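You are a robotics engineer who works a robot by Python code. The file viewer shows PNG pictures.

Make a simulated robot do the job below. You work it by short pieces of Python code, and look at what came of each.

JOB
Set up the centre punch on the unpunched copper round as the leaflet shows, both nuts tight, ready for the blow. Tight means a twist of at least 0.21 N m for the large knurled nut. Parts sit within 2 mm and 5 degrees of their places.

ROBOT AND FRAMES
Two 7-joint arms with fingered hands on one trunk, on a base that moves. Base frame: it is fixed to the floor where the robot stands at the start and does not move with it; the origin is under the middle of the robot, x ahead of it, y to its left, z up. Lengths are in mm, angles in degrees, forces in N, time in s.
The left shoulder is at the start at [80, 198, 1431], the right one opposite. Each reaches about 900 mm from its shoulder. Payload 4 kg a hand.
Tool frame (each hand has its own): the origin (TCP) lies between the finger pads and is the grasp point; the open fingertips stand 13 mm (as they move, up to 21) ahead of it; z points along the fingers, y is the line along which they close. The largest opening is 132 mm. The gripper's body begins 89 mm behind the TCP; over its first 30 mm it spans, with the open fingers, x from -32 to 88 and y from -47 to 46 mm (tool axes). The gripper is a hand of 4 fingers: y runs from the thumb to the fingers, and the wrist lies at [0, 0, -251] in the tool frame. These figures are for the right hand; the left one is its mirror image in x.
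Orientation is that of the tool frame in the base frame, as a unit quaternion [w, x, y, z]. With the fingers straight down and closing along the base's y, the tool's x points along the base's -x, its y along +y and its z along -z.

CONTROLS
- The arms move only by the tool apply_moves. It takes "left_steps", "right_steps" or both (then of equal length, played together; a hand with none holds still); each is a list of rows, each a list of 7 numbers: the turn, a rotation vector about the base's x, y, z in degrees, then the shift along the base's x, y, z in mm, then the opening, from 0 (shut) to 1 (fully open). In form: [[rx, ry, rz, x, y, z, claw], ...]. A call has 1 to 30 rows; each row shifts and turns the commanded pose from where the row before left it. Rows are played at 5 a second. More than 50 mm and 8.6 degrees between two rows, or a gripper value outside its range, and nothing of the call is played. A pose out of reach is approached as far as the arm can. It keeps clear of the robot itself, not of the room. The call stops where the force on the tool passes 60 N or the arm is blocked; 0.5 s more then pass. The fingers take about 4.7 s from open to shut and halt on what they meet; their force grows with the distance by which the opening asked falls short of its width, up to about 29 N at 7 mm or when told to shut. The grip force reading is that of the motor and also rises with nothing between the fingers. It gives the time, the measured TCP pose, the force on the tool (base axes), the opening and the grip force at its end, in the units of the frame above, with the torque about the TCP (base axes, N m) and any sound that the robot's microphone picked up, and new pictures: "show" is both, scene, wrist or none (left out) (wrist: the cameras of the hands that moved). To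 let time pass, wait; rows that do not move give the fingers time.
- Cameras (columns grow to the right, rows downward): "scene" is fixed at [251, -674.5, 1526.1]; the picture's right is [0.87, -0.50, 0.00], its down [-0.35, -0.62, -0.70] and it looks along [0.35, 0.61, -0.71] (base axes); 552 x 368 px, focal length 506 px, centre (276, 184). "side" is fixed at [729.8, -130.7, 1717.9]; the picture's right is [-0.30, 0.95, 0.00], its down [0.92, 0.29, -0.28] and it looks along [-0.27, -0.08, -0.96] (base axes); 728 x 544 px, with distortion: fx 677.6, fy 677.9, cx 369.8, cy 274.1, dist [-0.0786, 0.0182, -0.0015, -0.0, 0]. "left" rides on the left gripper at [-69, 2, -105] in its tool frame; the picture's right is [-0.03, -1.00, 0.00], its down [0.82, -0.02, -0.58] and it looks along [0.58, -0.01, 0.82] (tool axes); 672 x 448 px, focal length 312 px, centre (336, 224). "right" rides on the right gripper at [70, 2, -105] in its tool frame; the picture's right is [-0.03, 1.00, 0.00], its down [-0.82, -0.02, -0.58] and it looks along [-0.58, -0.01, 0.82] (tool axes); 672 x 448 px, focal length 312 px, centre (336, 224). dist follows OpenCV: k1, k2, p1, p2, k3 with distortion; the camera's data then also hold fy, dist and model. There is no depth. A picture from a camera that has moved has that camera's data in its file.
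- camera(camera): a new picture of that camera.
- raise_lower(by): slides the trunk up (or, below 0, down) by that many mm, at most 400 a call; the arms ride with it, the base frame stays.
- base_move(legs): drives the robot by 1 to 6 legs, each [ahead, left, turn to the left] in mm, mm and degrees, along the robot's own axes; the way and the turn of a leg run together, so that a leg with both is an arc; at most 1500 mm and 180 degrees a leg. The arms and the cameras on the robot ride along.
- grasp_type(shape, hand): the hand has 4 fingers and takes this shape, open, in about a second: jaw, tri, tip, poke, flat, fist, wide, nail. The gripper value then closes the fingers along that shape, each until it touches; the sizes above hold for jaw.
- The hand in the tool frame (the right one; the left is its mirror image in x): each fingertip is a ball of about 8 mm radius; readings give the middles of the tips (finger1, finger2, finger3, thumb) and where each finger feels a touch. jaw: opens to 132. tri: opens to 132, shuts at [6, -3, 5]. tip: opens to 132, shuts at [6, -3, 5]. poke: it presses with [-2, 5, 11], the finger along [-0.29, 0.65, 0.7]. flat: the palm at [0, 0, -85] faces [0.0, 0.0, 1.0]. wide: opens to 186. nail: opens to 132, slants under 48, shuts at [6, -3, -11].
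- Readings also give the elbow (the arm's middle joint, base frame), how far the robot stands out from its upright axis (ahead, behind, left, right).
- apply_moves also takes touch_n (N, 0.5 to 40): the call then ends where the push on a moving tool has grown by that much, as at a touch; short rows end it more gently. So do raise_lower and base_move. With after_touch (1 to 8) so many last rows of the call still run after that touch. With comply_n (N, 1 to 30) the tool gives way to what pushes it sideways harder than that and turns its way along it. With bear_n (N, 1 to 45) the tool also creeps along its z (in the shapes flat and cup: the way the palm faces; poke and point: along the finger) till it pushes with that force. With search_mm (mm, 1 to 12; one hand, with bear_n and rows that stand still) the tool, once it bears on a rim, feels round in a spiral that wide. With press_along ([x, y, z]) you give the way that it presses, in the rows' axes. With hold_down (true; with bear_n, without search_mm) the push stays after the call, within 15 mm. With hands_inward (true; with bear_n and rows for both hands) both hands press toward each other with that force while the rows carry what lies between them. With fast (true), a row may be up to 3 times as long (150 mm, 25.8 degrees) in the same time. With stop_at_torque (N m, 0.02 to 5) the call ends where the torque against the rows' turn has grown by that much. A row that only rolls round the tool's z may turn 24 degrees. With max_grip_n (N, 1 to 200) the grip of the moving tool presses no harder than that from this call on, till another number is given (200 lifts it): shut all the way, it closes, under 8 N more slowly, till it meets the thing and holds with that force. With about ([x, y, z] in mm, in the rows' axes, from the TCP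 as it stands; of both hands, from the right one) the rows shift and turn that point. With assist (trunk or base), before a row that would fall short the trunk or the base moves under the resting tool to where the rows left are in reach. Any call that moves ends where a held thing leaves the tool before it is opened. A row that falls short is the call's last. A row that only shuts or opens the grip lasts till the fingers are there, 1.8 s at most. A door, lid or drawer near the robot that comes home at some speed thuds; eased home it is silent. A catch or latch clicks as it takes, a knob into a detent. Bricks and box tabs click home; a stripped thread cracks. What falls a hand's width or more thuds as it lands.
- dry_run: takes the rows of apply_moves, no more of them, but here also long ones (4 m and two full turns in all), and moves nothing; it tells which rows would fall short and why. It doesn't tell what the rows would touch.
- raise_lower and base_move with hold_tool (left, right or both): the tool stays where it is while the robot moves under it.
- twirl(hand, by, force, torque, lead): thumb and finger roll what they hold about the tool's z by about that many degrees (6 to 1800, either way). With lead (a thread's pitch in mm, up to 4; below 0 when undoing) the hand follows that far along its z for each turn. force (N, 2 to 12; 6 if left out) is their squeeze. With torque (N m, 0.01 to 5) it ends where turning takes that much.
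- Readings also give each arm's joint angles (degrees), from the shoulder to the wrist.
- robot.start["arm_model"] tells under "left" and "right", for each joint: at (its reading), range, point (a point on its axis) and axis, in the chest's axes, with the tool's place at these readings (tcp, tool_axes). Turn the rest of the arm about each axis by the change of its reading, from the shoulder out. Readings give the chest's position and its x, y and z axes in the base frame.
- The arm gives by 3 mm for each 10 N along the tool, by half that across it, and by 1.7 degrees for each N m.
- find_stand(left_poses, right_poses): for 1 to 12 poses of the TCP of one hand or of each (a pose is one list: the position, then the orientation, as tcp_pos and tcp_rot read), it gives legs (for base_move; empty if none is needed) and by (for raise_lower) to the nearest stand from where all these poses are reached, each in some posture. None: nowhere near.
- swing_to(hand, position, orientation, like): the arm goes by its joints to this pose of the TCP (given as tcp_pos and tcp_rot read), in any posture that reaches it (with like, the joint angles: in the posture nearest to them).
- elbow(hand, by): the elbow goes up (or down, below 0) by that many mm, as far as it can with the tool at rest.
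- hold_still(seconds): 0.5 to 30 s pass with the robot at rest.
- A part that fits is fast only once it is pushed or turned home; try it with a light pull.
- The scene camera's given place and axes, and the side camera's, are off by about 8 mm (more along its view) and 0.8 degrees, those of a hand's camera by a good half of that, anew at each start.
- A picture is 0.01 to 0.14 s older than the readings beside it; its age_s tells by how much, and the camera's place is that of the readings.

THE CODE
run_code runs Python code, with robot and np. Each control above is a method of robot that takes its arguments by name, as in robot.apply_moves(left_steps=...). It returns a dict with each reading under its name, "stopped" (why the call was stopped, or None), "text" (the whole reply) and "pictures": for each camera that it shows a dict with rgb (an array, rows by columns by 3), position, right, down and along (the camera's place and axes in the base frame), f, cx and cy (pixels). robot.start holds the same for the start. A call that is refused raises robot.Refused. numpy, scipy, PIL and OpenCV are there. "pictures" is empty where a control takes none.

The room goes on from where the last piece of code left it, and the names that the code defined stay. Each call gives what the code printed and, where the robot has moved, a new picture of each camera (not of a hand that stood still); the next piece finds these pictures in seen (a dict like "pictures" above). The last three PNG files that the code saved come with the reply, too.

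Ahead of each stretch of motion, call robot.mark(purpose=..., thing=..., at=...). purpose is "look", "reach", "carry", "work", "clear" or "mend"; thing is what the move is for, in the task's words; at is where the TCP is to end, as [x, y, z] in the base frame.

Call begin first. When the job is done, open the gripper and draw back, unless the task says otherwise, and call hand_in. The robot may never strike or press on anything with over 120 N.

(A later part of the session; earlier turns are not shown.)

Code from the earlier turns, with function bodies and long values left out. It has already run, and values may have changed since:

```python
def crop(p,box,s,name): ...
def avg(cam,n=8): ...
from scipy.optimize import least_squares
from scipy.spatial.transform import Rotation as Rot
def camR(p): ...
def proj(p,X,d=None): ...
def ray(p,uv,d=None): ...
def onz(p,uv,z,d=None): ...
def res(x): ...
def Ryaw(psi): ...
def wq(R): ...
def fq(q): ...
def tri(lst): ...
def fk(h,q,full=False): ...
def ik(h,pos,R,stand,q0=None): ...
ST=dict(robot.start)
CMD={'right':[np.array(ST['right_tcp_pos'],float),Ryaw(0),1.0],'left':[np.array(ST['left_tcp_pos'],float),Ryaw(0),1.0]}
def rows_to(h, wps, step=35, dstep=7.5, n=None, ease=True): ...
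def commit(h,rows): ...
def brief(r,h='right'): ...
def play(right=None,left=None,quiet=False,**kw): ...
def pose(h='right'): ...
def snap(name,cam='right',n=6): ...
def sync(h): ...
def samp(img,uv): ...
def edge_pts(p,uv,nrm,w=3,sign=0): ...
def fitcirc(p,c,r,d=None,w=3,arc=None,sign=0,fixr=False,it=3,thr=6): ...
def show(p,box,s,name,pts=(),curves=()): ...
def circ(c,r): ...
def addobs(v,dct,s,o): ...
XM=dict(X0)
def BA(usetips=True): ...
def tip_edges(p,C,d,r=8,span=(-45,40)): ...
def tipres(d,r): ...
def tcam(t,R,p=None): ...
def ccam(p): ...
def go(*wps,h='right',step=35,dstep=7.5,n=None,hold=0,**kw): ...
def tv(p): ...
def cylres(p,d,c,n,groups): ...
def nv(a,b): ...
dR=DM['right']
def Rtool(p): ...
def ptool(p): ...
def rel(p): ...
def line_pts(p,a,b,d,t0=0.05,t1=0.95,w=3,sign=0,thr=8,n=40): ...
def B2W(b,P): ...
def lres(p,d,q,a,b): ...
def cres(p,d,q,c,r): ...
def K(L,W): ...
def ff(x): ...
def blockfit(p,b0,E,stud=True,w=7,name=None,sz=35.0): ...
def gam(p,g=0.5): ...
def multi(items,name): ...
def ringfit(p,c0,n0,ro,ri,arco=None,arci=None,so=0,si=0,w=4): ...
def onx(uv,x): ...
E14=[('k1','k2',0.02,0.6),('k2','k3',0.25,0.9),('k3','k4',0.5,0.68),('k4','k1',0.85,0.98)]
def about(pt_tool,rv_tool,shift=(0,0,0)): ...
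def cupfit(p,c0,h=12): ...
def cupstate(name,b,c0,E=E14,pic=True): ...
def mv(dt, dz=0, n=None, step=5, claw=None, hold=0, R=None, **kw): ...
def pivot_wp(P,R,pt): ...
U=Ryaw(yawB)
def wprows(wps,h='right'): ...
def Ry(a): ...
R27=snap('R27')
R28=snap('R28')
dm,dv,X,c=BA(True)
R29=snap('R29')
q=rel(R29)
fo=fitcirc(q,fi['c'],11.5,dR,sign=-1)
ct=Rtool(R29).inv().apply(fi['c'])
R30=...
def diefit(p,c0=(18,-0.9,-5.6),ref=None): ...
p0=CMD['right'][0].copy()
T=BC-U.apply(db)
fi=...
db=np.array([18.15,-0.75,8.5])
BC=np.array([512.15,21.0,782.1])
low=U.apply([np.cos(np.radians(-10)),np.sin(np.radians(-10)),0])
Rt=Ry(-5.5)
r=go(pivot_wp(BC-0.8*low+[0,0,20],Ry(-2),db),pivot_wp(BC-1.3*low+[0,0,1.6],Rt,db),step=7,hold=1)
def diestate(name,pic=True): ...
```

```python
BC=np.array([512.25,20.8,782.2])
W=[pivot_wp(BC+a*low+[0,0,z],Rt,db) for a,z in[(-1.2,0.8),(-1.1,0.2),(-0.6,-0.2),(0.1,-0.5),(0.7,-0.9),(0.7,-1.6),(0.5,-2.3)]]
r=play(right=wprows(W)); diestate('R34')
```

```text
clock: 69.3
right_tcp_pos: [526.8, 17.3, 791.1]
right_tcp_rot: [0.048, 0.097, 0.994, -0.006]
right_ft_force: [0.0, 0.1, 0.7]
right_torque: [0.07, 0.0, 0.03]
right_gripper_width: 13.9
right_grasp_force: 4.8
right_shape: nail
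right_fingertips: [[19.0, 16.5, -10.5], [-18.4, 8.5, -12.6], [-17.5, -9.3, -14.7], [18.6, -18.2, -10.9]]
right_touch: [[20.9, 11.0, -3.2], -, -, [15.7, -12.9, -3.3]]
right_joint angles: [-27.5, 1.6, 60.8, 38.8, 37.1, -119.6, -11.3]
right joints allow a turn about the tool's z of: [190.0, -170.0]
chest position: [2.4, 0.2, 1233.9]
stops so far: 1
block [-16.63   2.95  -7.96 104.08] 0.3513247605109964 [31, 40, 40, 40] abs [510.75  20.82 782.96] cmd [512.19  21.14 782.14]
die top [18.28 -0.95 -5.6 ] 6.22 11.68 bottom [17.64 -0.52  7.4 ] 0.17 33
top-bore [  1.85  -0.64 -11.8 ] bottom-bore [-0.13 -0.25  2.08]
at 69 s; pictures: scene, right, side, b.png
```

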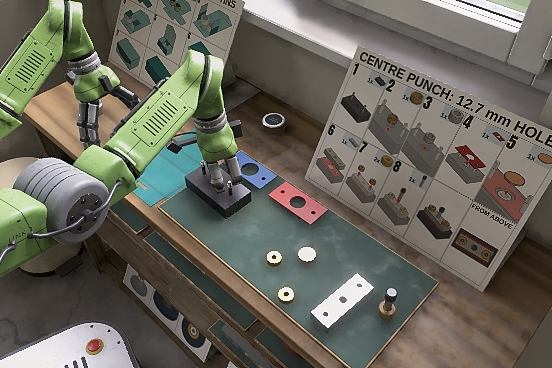

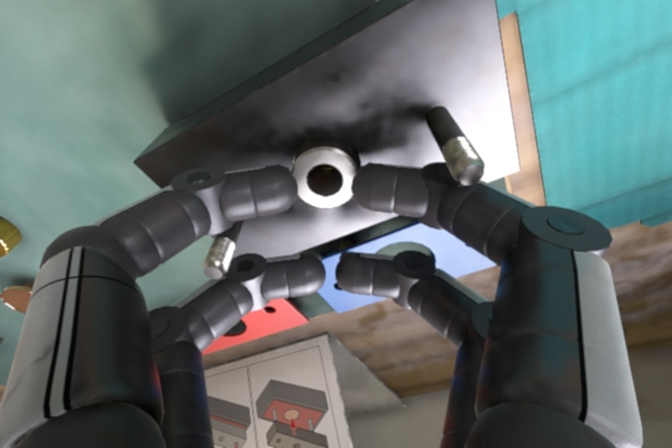

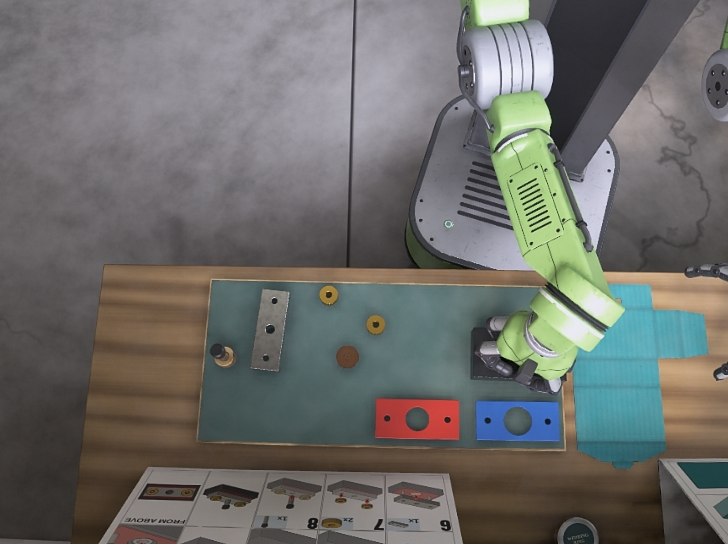

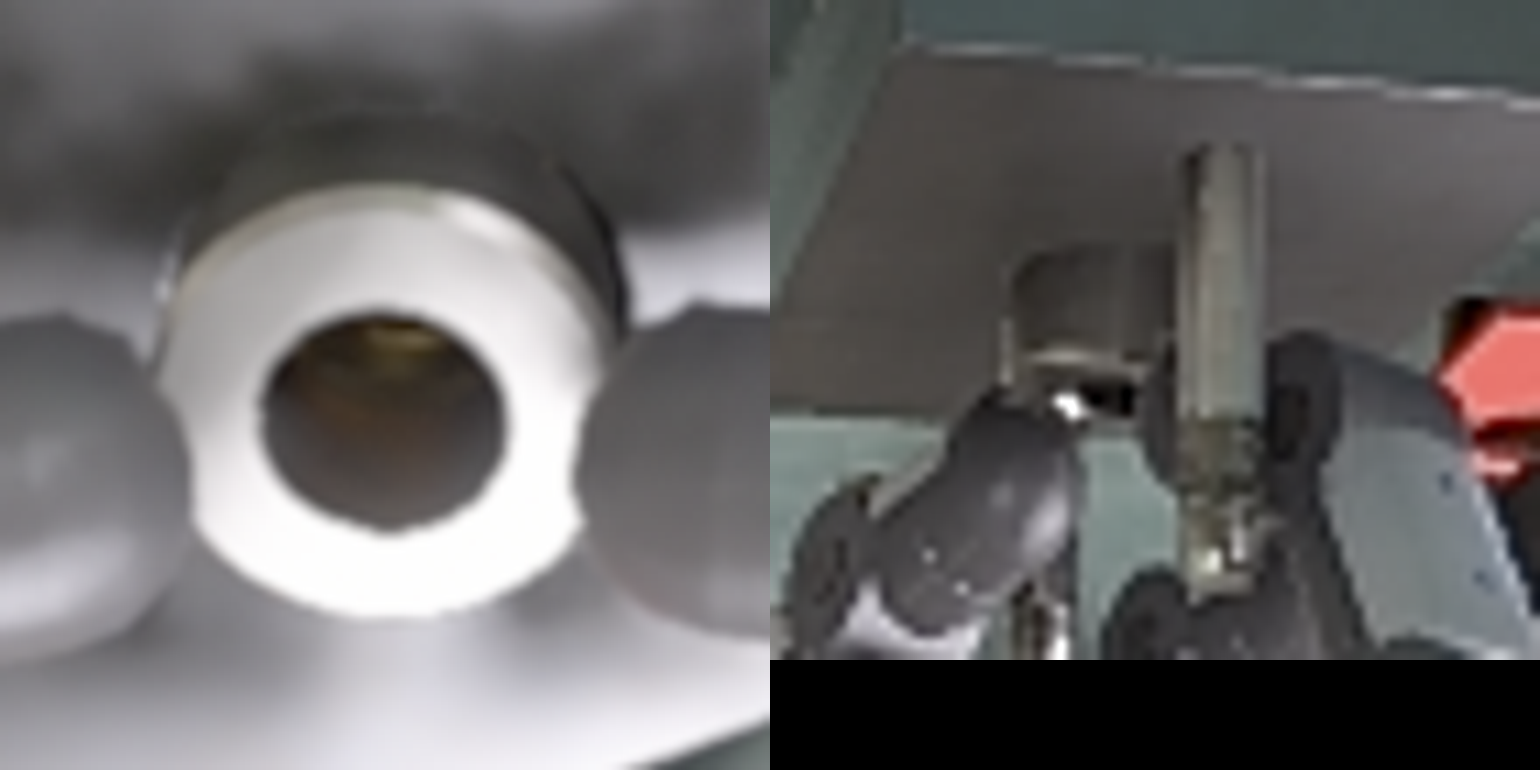

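```python
W=[pivot_wp(BC+a*low+[0,0,z],Ry(t),db) for a,z,t in[(0.5,-2.6,-3.7),(0.4,-3.1,-1.8),(0.2,-3.9,0),(0.1,-5.4,0),(0.1,-7.2,0),(0.1,-8.8,0),(0.1,-9.8,0)]]
r=play(right=wprows(W),touch_n=4); diestate('R35')
```

```text
clock: 71.1
right_tcp_pos: [527.3, 17.5, 781.7]
right_tcp_rot: [-0.002, 0.098, 0.995, -0.001]
right_ft_force: [-1.1, 1.1, 0.3]
right_torque: [0.03, 0.02, -0.01]
right_gripper_width: 13.3
right_grasp_force: 5.1
right_shape: nail
right_fingertips: [[19.0, 16.5, -10.5], [-18.4, 8.5, -12.6], [-17.5, -9.3, -14.7], [18.6, -18.2, -10.9]]
right_touch: [[19.7, 11.4, -3.2], -, -, [17.6, -13.6, -3.2]]
right_joint angles: [-25.6, 7.5, 57.8, 32.6, 41.6, -121.2, -11.6]
right joints allow a turn about the tool's z of: [190.0, -170.0]
chest position: [2.4, 0.4, 1233.9]
stops so far: 1
block [-17.9    3.08   1.5  104.22] 0.34338089982352105 [26, 40, 38, 40] abs [510.33  20.36 782.48] cmd [512.2  21.1 782.4]
die top [18.39 -0.98 -5.6 ] 6.23 11.05 bottom [19.94 -1.1   7.4 ] 0.16 29
top-bore [ 0.21 -0.52 -4.16] bottom-bore [ 1.81 -0.67  9.83]
at 71 s; pictures: scene, right, side, b.png
```

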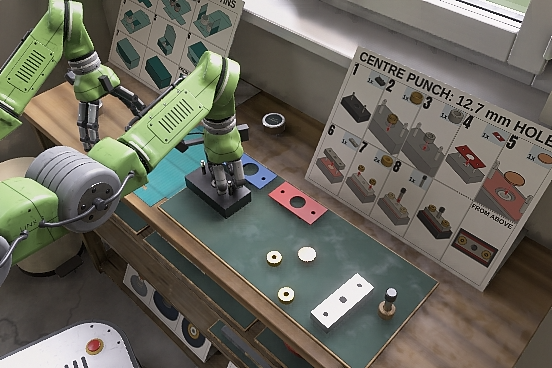

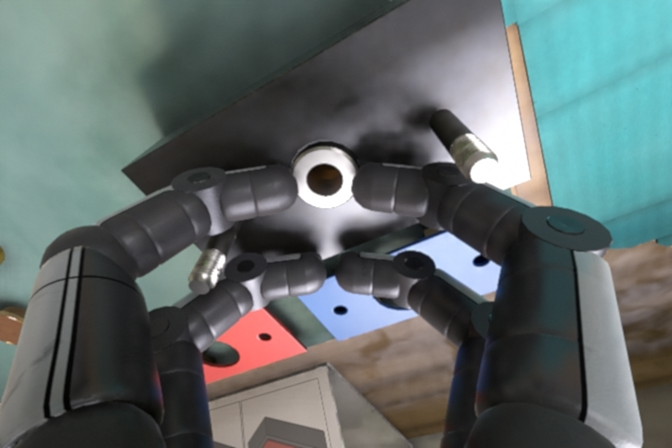

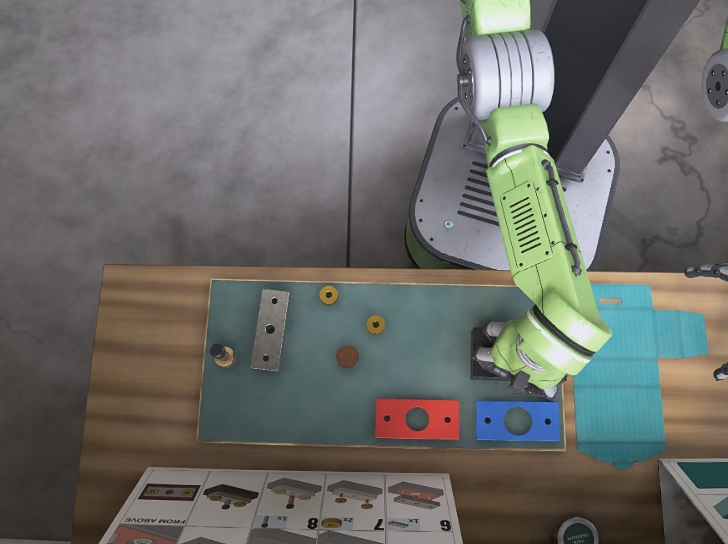

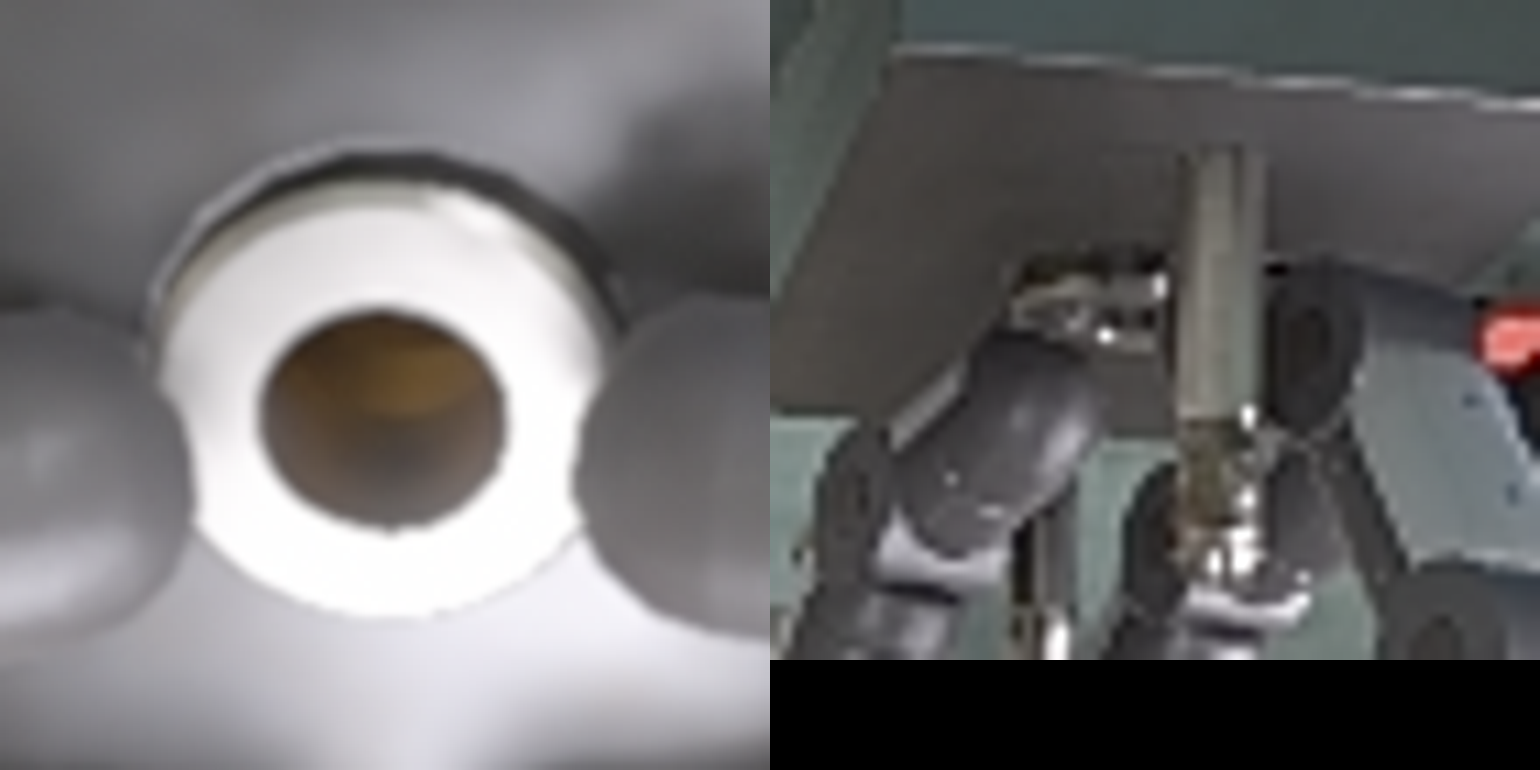

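```python
p0=CMD['right'][0].copy()
robot.mark(purpose='clear',thing='steel die',at=(p0+[0,0,56]).tolist())
r=play(right=[[0,0,0,0,0,0,0.18],[0,0,0,0,0,1,0.25]],quiet=True)
R36=snap('R36'); L=snap('Lx','left'); multi([(gam(R36,.6),(270,120,380,230),7),(gam(L,.7),(295,340,365,400),11)],'b.png')
b=blockfit(R36,np.r_[BC-CMD['right'][0],104.2],E14,w=8); bt=Rtool(R36).inv().apply(b[:3]); fi=fitcirc(tv(R36),bt,6.24,dR,sign=1,w=5); print(bt,fi['c'],fi['r'])
if np.linalg.norm(fi['c']-bt)<0.8:
    r=go((p0+[0,0,22],None,0.3),(p0+[0,0,56],None,0.40),step=20)
multi([(gam(R27,.6),(490,0,672,210),4),(gam(R28,.6),(510,10,672,220),4)],'a.png')
```

```text
block [-18.26   3.65   0.2  104.05] 0.18381947800694978 [29, 40, 40, 40] abs [510.42  20.91 782.9 ] cmd [511.84  21.66 782.1 ]
[18.62  0.04 -0.14] [18.96  0.22 -0.14] 6.2528786265046685
clock: 74.1
right_tcp_pos: [528.2, 17.4, 838.6]
right_tcp_rot: [-0.001, 0.098, 0.995, 0.0]
right_ft_force: [-0.1, 0.0, 0.8]
right_torque: [0.01, 0.01, 0.0]
right_gripper_width: 51.0
right_grasp_force: 0.1
right_shape: nail
right_fingertips: [[17.6, 34.4, -7.2], [-18.0, 34.8, -7.2], [-17.8, -33.3, -8.0], [17.8, -34.0, -9.3]]
right_joint angles: [-25.6, 6.8, 66.9, 30.0, 47.3, -130.3, -6.0]
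right joints allow a turn about the tool's z of: [180.0, -190.0]
chest position: [2.5, 0.1, 1233.9]
stops so far: 1
at 74 s; pictures: scene, right, side, b.png, a.png
```

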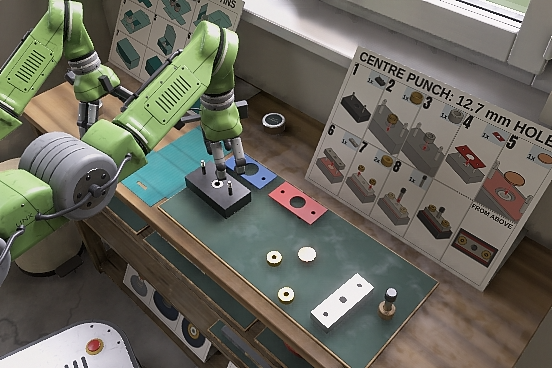

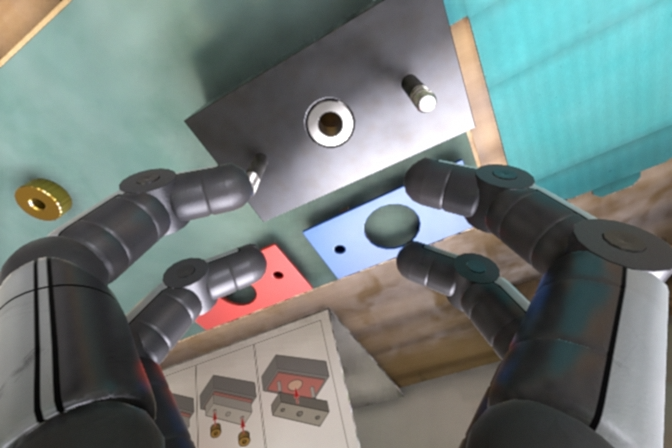

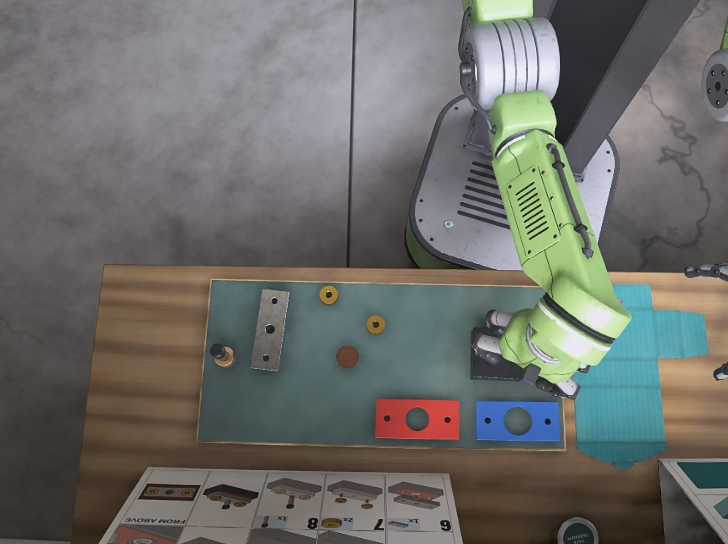

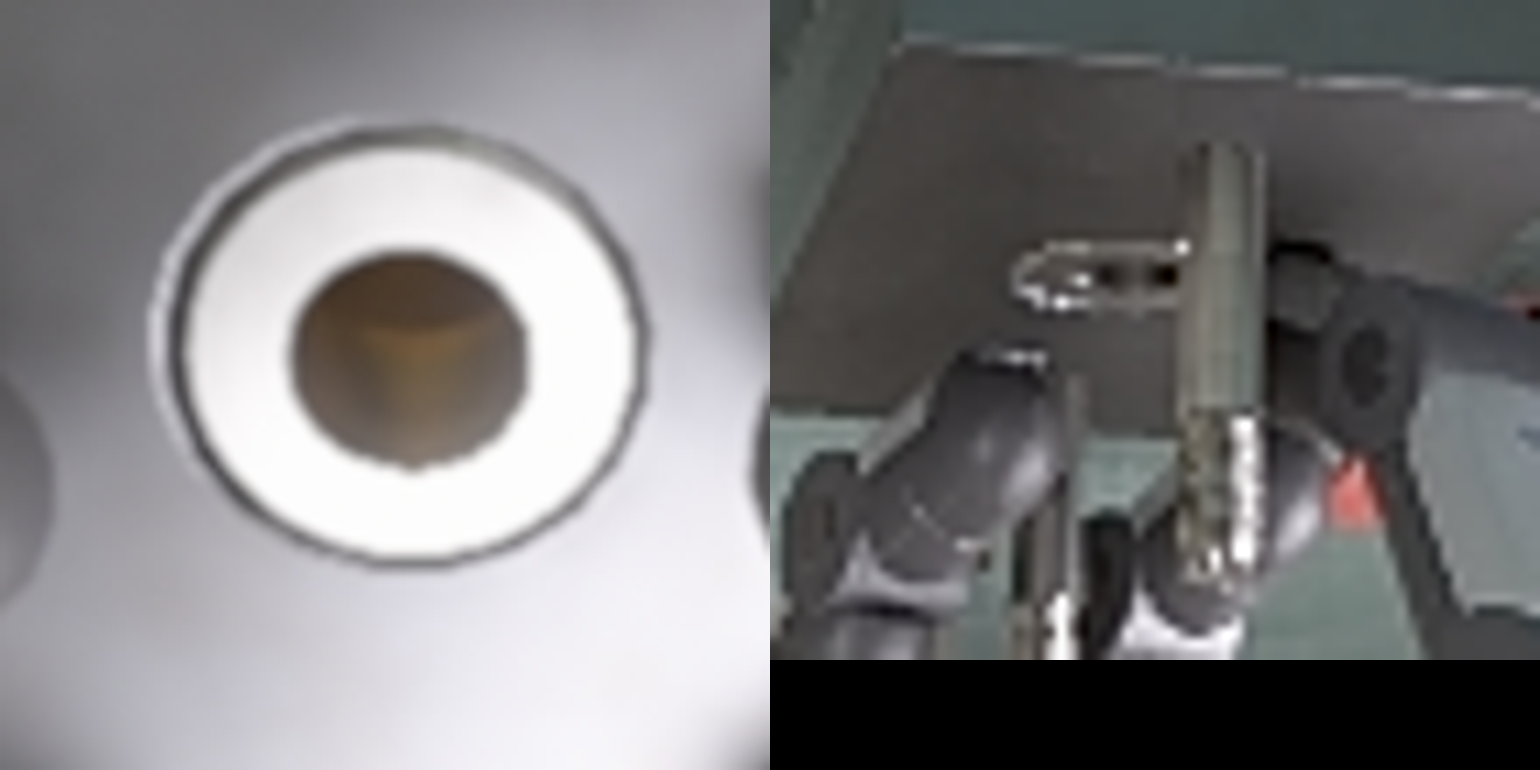

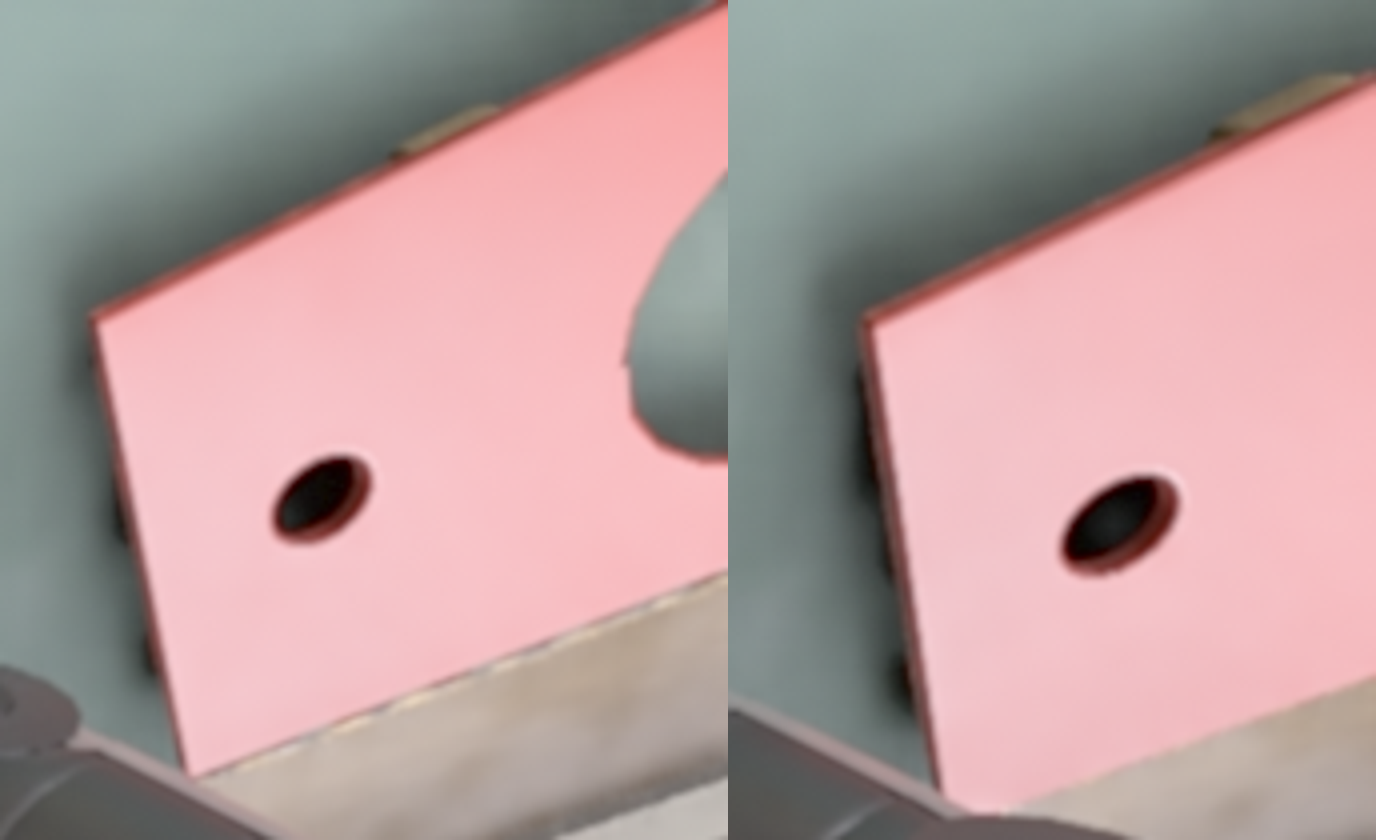

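```python
R37=snap('R37'); b=blockfit(R37,np.r_[BC-CMD['right'][0],104.2],[('k1','k2',0.02,0.6),('k2','k3',0.3,0.97),('k3','k4',0.02,0.2),('k3','k4',0.4,0.97),('k4','k1',0.62,0.97)])
pc=(XM['r1']+XM['r3'])/2; u=XM['r3']-XM['r1']; aP=np.degrees(np.arctan2(u[1],u[0])); print(pc,XM['r2'],aP)
RP=Ryaw(aP-180); T=np.r_[pc[:2]+[0.3,0.7],765.7]
robot.mark(purpose='reach',thing='red locating plate',at=T.tolist())
r=robot.grasp_type(shape='jaw',hand='right'); CMD['right'][2]=0.52
p0=CMD['right'][0].copy()
r=go((p0+0.35*(T-p0)*[1,1,0]+[0,0,3],Ryaw(-33),0.52),(T+[-10,10,50],Ryaw(aP-180+4),0.52),(T+[0,0,22],RP,0.52),step=22,dstep=6.5,hold=1,max_grip_n=200)
R38=snap('R38'); crop(gam(R38,.8),(130,0,530,320),3.5,'a.png')
```

```text
block [-18.03   3.38 -54.85 104.37] 0.11810445592917322 [37, 40, 40, 40, 40] abs [510.71  21.15 783.24] cmd [512.07  21.4  782.05]
[638.31 -89.75 761.46] [638.23 -90.01 761.65] 106.22979957990948
clock: 77.9
right_tcp_pos: [638.8, -88.4, 787.1]
right_tcp_rot: [-0.001, 0.599, 0.8, -0.002]
right_ft_force: [1.1, -1.0, 0.0]
right_torque: [-0.01, -0.03, 0.02]
right_gripper_width: 68.1
right_grasp_force: 0.0
right_shape: jaw
right_fingertips: [[17.8, 41.8, 5.0], [-17.8, 42.1, 6.5], [-18.1, -40.6, 5.8], [18.7, -42.2, 5.0]]
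right_joint angles: [-11.0, 32.5, 42.1, 14.6, 34.7, -108.4, 29.3]
right joints allow a turn about the tool's z of: [140.0, -210.0]
chest position: [2.2, 0.2, 1232.0]
stops so far: 1
at 78 s; pictures: scene, right, side, a.png
```

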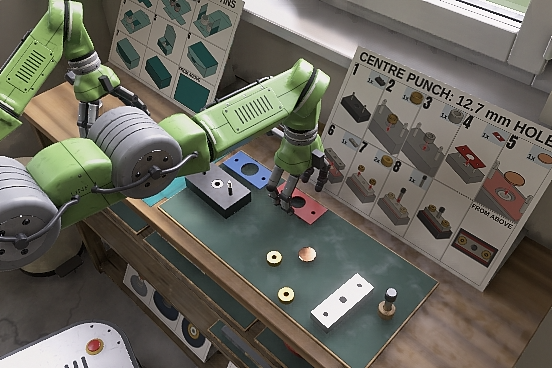

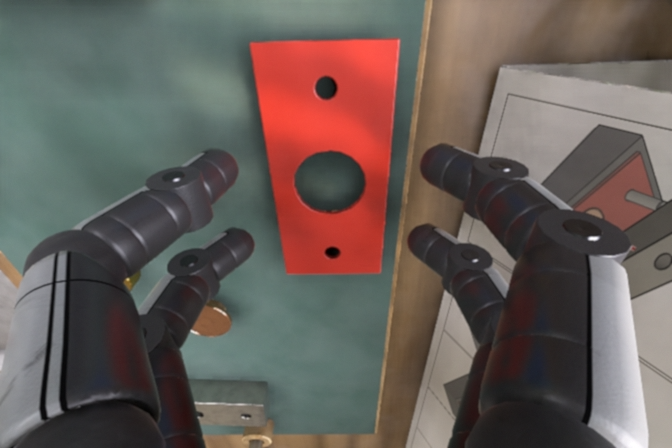

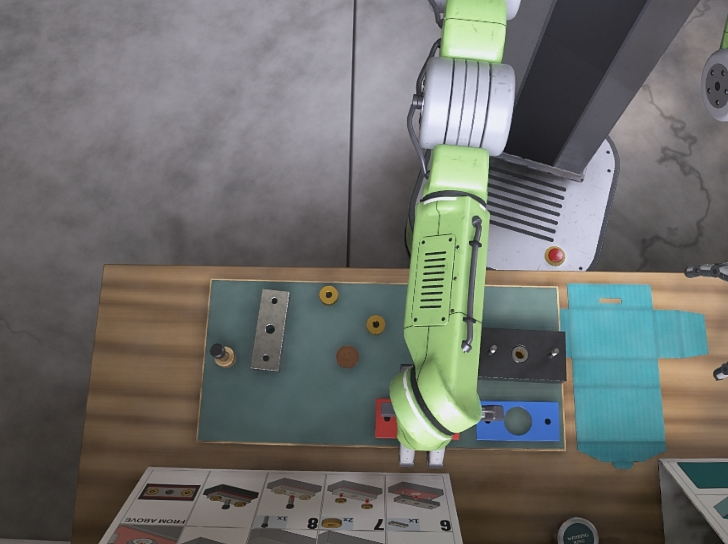

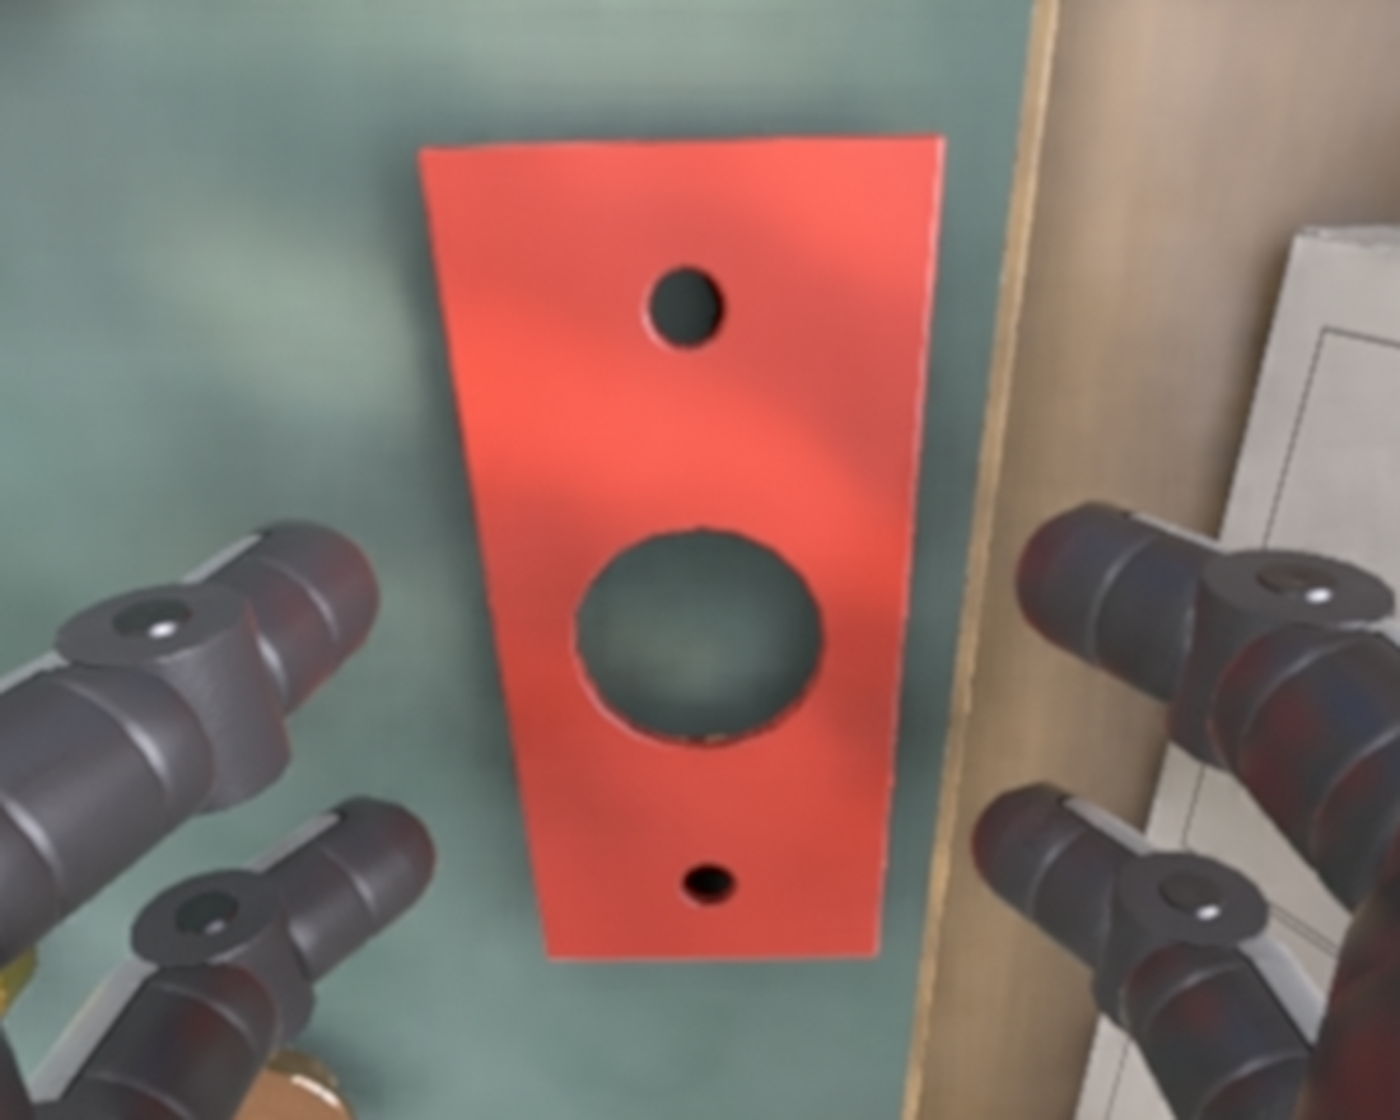

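```python
def P2(x,P): return Rot.from_rotvec(np.radians(x[3:6])).apply(np.array(P,float))+x[:3]
def platefit(p,x0,L,W,holes,sides=((0.03,.97),)*4,free=False,w=6,name=None,box=(130,0,530,320),zprior=None,skip=(),thr=8,cw=1):
    t=tv(p); x=np.r_[x0,L,W,42.0,[h[1] for h in holes]]
    for it in range(3):
        def segs(x):
            L,W=x[6:8]; C=[[L,-W,0],[L,W,0],[-L,W,0],[-L,-W,0]]; return [(P2(x,C[i]),P2(x,C[(i+1)%4])) for i in range(4)]
        ww=w if it==0 else 2.5
        Q=[np.vstack([line_pts(t,a,b,dR,sd[k],sd[k+1],w=ww,n=30,thr=thr) for k in range(0,len(sd),2)]) if sd else np.zeros((0,2)) for (a,b),sd in zip(segs(x),sides)]; H=[]
        for j,h in enumerate(holes):
            th=np.radians(np.arange(*(h[2] if len(h)>2 else (0,360)),8)); c=np.array([h[0]*x[8],0,0])
            uv=proj(t,P2(x,c+x[9+j]*np.c_[np.cos(th),np.sin(th),0*th]),dR); nn=uv-proj(t,P2(x,c),dR); nn/=np.linalg.norm(nn,axis=1,keepdims=True)
            q,m=edge_pts(p,uv,nn,min(ww,4)); H.append(q[m>thr])
        def ff(y):
            n=Rot.from_rotvec(np.radians(y[3:6])).apply([0,0,1])
            o=[lres(t,dR,q,a,b) for q,(a,b) in zip(Q,segs(y)) if len(q)]+[cw*2.3*cylres(t,dR,P2(y,[h[0]*y[8],0,0]),n,[(q,y[9+j],0)]) for j,(q,h) in enumerate(zip(H,holes)) if len(q)]
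            o.append((y[6:9]-[L,W,42])*([0,0,50] if free else [50,50,50])); o.append((y[9:]-[h[1] for h in holes])*0.1)
            return np.concatenate(o)
        s=least_squares(ff,x,loss='soft_l1',f_scale=.3); x=s.x
    print('part',x,round(np.median(abs(s.fun)),2))
    if name: show(gam(p,.8),box,3.5,name,[np.vstack(Q),np.vstack(H)])
    return x
xp=platefit(R38,[0,0,26,0,0,0],58,27,[(1,4.4),(0,16.7),(-1,4.4)],free=True,name='a.png')
print(ptool(R38)+Rtool(R38).apply(xp[:3]),CMD['right'][0]+Rtool(R38).apply(xp[:3]), np.degrees((Rtool(R38)*Rot.from_rotvec(np.radians(xp[3:6]))).apply([0,0,1])))
```

```text
part [-0.35 -0.45 26.39 -0.77 -0.04  0.06 58.02 27.09 42.    4.22 16.43  4.02] 0.1
[638.06 -89.59 760.55] [638.19 -89.58 761.31] [  0.55   0.05 -57.29]
at 78 s; pictures: a.png
```

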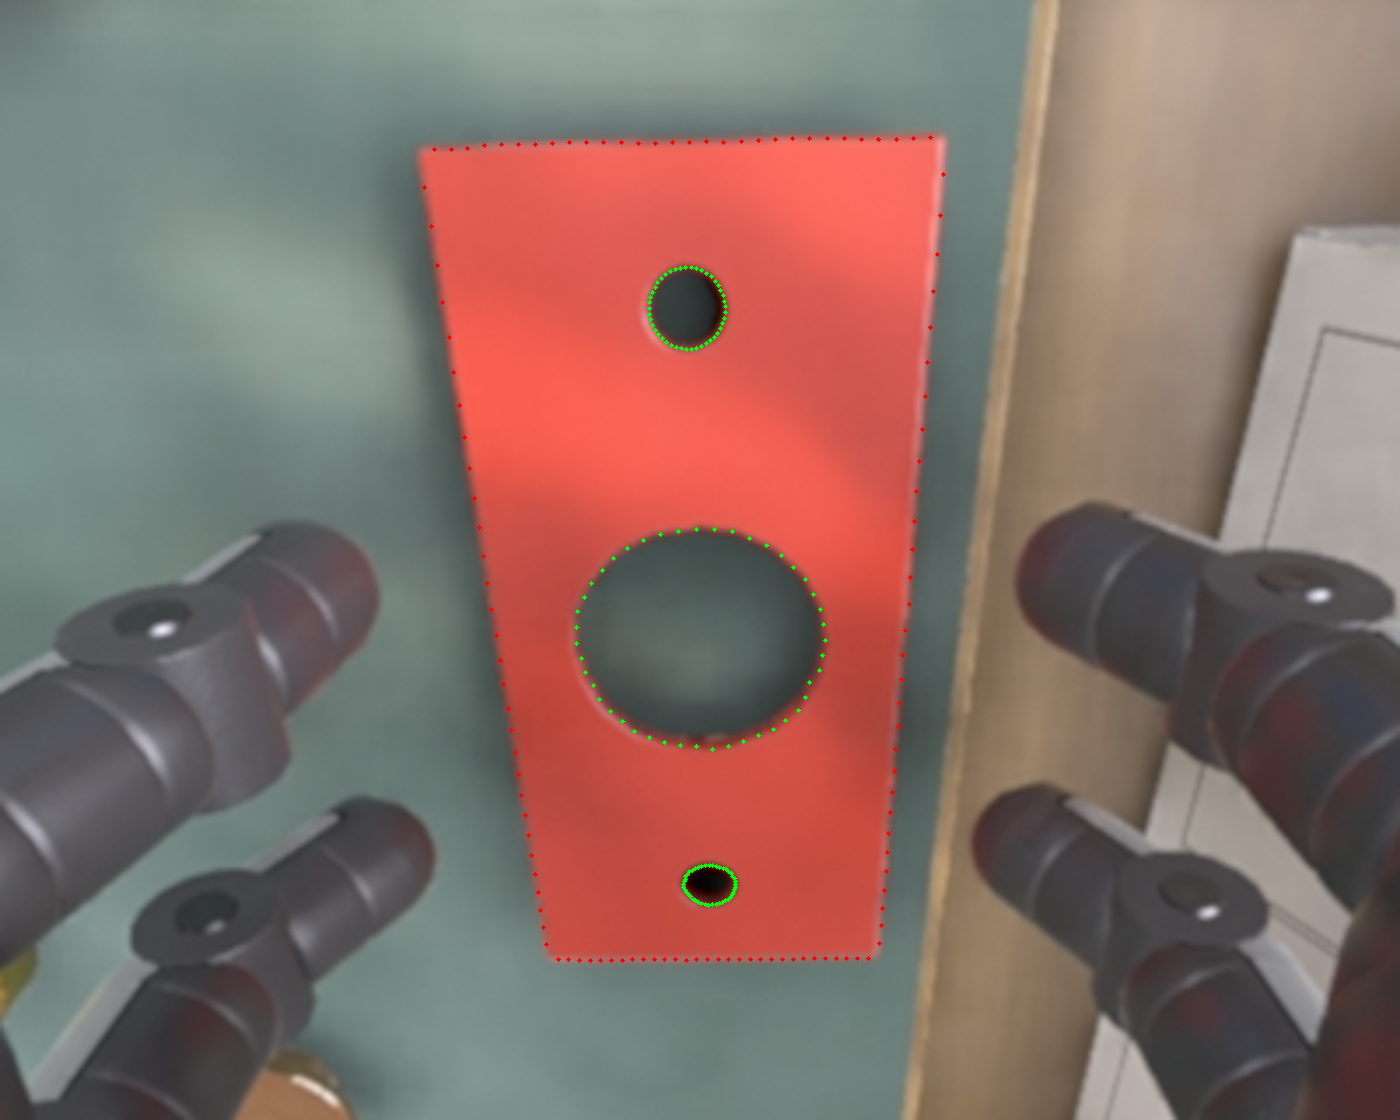

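```python
d,r=mv([-0.3,-0.4],-21.6,step=7,claw=0.47,quiet=True)
PH=[(1,4.25),(0,16.45),(-1,4.1)]; SP=((.03,.97),(.03,.22,.45,.52,.8,.97),(.03,.97),(.03,.2,.48,.55,.78,.97))
xp=platefit(snap('R39'),[0,0,4.7,-.7,0,0],58,27.05,PH,sides=SP); print(ST['right_fingertips'])
if abs(xp[2]-4.7)<1.0:
    r=play(right=[[0,0,0,0,0,0,0.33]]*4,max_grip_n=7)
    xp=platefit(snap('R40'),xp[:6],58,27.05,PH,sides=SP,name='a.png')
```

```text
part [ 0.71 -0.75  5.79 -0.32 -0.06  0.13 58.   27.05 42.    4.25 16.44  4.06] 0.1
[[17.8, 39.7, 5.4], [-18.9, 39.4, 4.9], [-17.8, -38.9, 4.9], [19.4, -38.9, 5.3]]
at 79 s; pictures: scene, right, side
```

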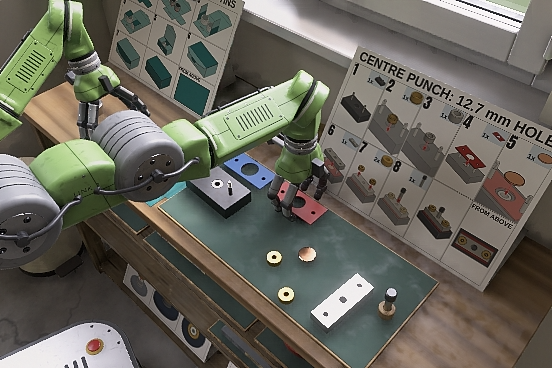

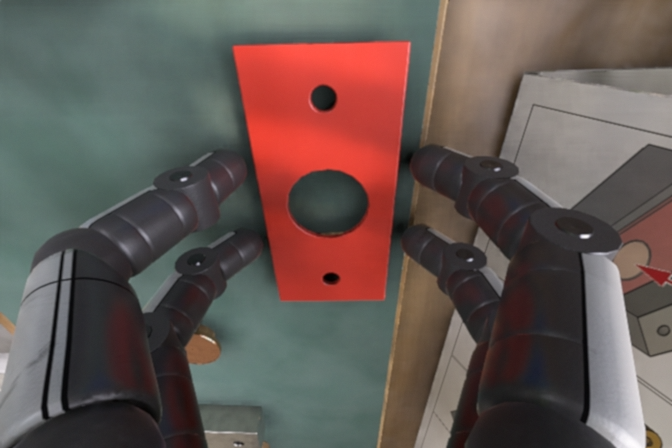

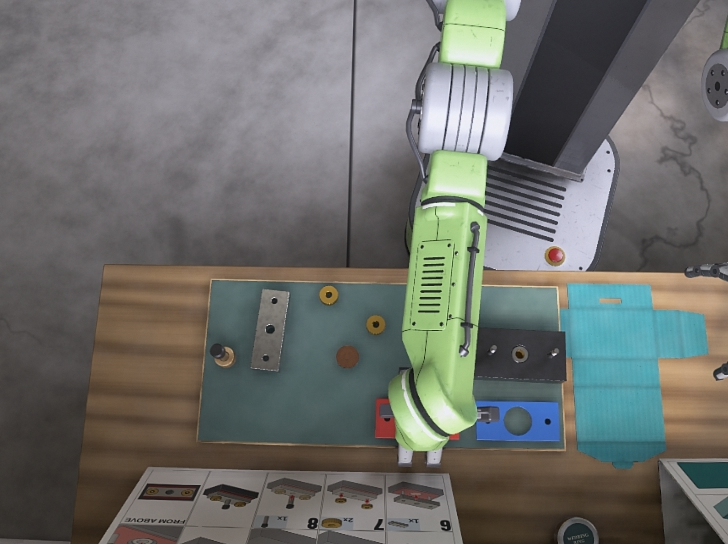

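```python
d=RP.apply([0,-0.4,0])
r=play(right=[[0,0,0,d[0],d[1],-0.6,0.45],[0,0,0,0,0,-0.5,0.43]]+[[0,0,0,0,0,0,0.33]]*4,max_grip_n=7)
xp=platefit(snap('R40'),xp[:6]-[0,0,1,0,0,0],58,27.05,PH,sides=SP,name='a.png')
```

```text
clock: 80.9
right_tcp_pos: [637.9, -90.1, 766.1]
right_tcp_rot: [-0.001, 0.597, 0.802, -0.001]
right_ft_force: [0.4, 0.6, 0.7]
right_mean force: [0.65, 0.1, 1.4]
right_torque: [-0.01, 0.02, 0.0]
right_gripper_width: 50.9
right_grasp_force: 6.9
right_shape: jaw
right_fingertips: [[19.0, 31.5, 5.0], [-17.9, 31.9, 5.2], [-17.7, -32.2, 4.8], [19.4, -33.5, 4.7]]
right_touch: [[17.4, 25.7, 4.8], [-17.7, 27.0, 5.2], [-18.5, -26.3, 4.4], [18.9, -27.8, 5.9]]
right_joint angles: [-10.9, 33.6, 37.8, 15.0, 32.7, -104.3, 27.1]
right joints allow a turn about the tool's z of: [140.0, -200.0]
chest position: [2.2, 0.3, 1232.0]
stops so far: 1
part [ 0.77 -0.49  3.84 -0.36 -0.   -0.5  58.   27.05 42.    4.27 16.41  4.09] 0.11
at 81 s; pictures: scene, right, side, a.png
```

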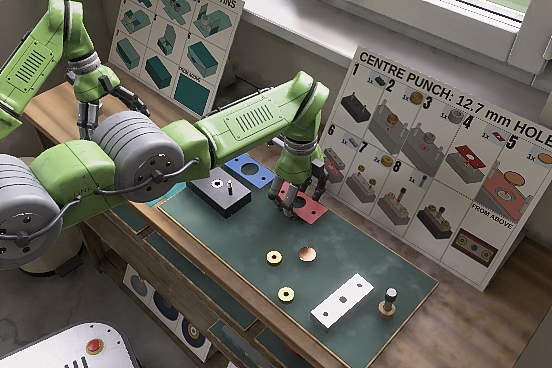

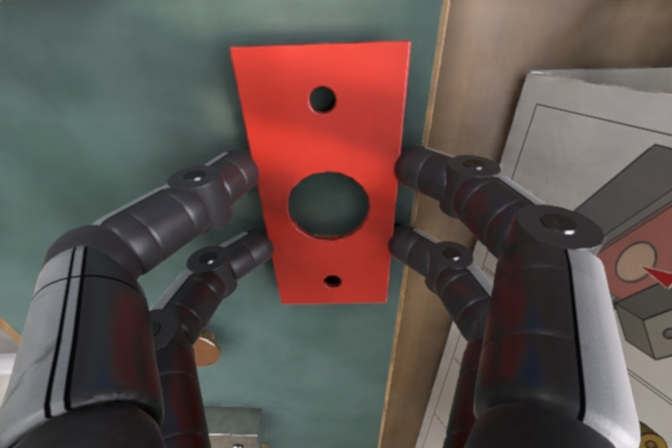

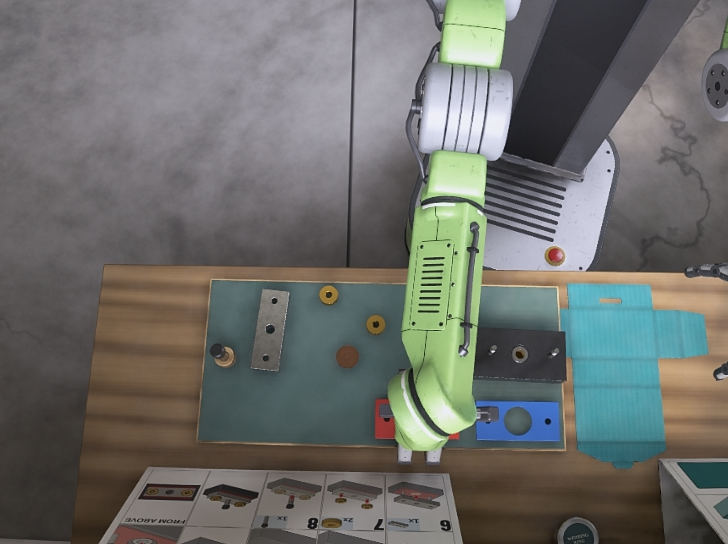

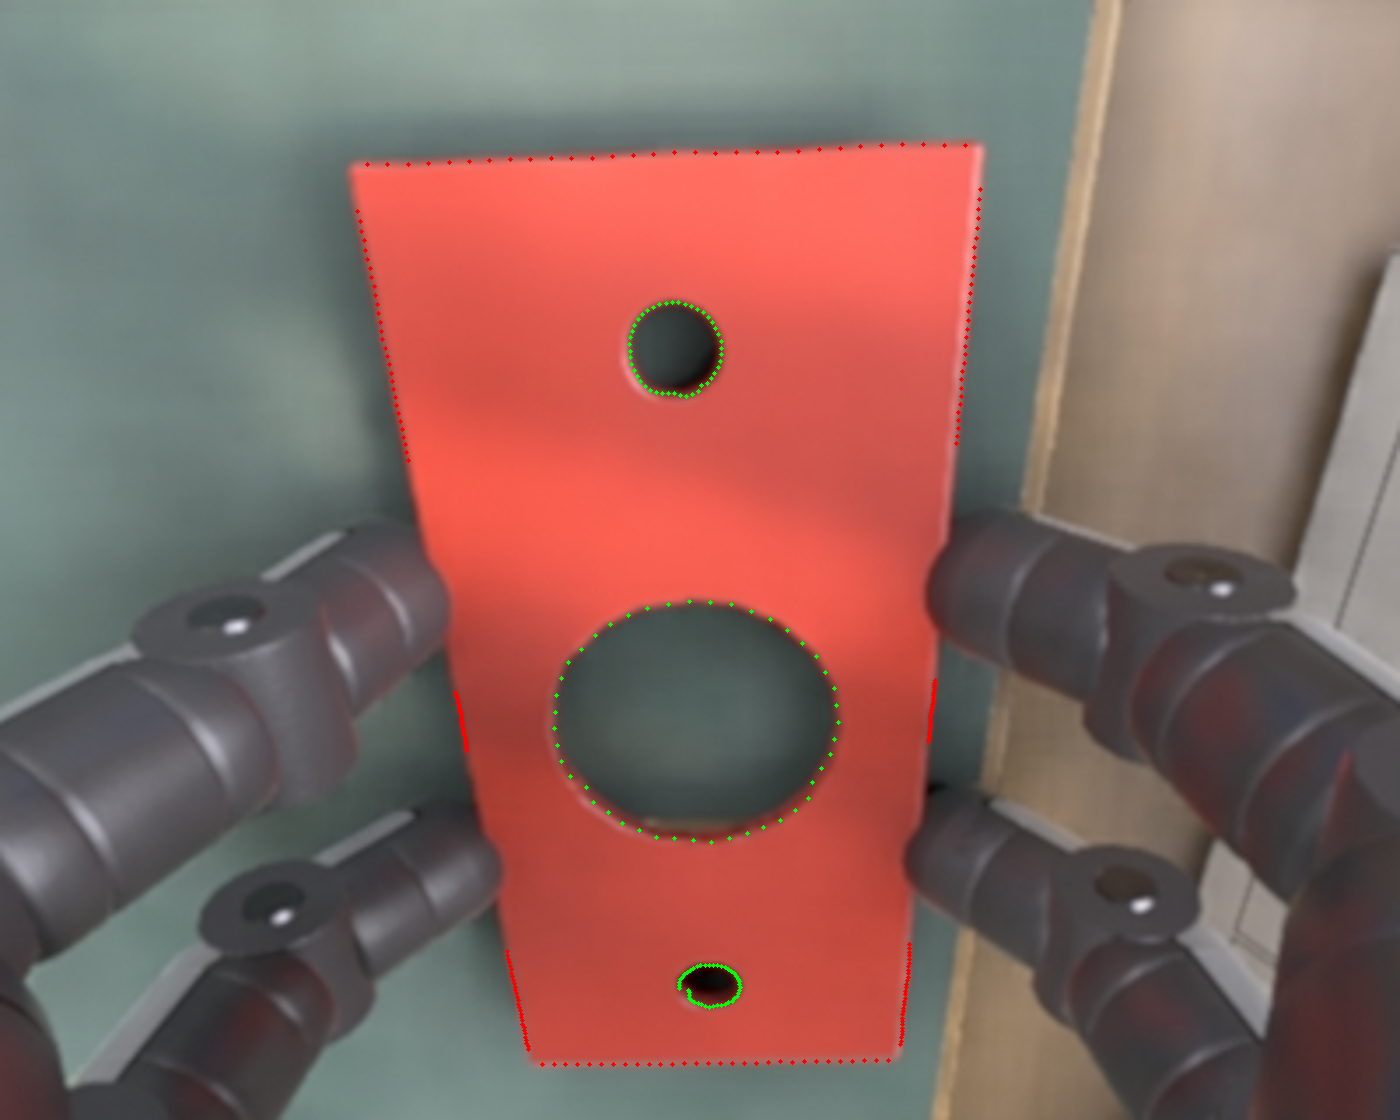

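```python
aB=104.3; RB=Ryaw(aB-180-0.5)
p0=CMD['right'][0].copy(); T=BC-RB.apply([0.8,-0.5,0]); T[2]=830
robot.mark(purpose='carry',thing='red locating plate',at=[T[0],T[1],797])
r=play(right=[[0,0,0,0,0,dz,0.33] for dz in(4,8,12)],quiet=True)
r=go((p0+[-12,10,52],None,None),(p0+[-50,44,70],None,None),(T+[8,-7,5],RB,None),(T,None,None),step=20,hold=2)
R41=snap('R41'); xp=platefit(R41,xp[:6],58,27.05,PH,sides=SP)
q=rel(R41); b0=np.r_[BC-CMD['right'][0],aB]
show(gam(R41,.7),(170,0,490,330),4,'a.png',[],[proj(q,B2W(b0,list(K(65,35).values())),dR)]+[proj(q,circ(B2W(b0,[sx,0,35.5]),3.3),dR) for sx in(-42,42)])
L=snap('Lx','left'); crop(gam(L,.7),(280,335,400,415),11,'b.png')
```

```text
clock: 84.6
right_tcp_pos: [511.2, 19.5, 829.2]
right_tcp_rot: [-0.001, 0.615, 0.788, -0.001]
right_ft_force: [0.0, -0.4, 0.4]
right_mean force: [-0.35, -0.16, -0.37]
right_torque: [0.0, -0.02, -0.03]
right_gripper_width: 50.8
right_grasp_force: 6.6
right_shape: jaw
right_fingertips: [[19.0, 31.5, 5.0], [-17.9, 31.9, 5.2], [-17.7, -32.2, 4.8], [18.4, -34.2, 5.3]]
right_touch: [[18.0, 26.2, 5.0], [-17.6, 27.6, 4.1], [-17.7, -26.9, 4.9], [19.2, -28.2, 4.9]]
right_joint angles: [-26.7, 0.9, 80.8, 16.2, 41.5, -121.0, 54.2]
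right joints allow a turn about the tool's z of: [120.0, -260.0]
chest position: [2.6, 1.4, 1233.1]
stops so far: 1
part [ 0.96 -0.57  3.77 -0.31  0.08 -0.6  58.   26.9  42.    4.17 16.35  4.16] 0.15
at 85 s; pictures: scene, right, side, a.png, b.png
```

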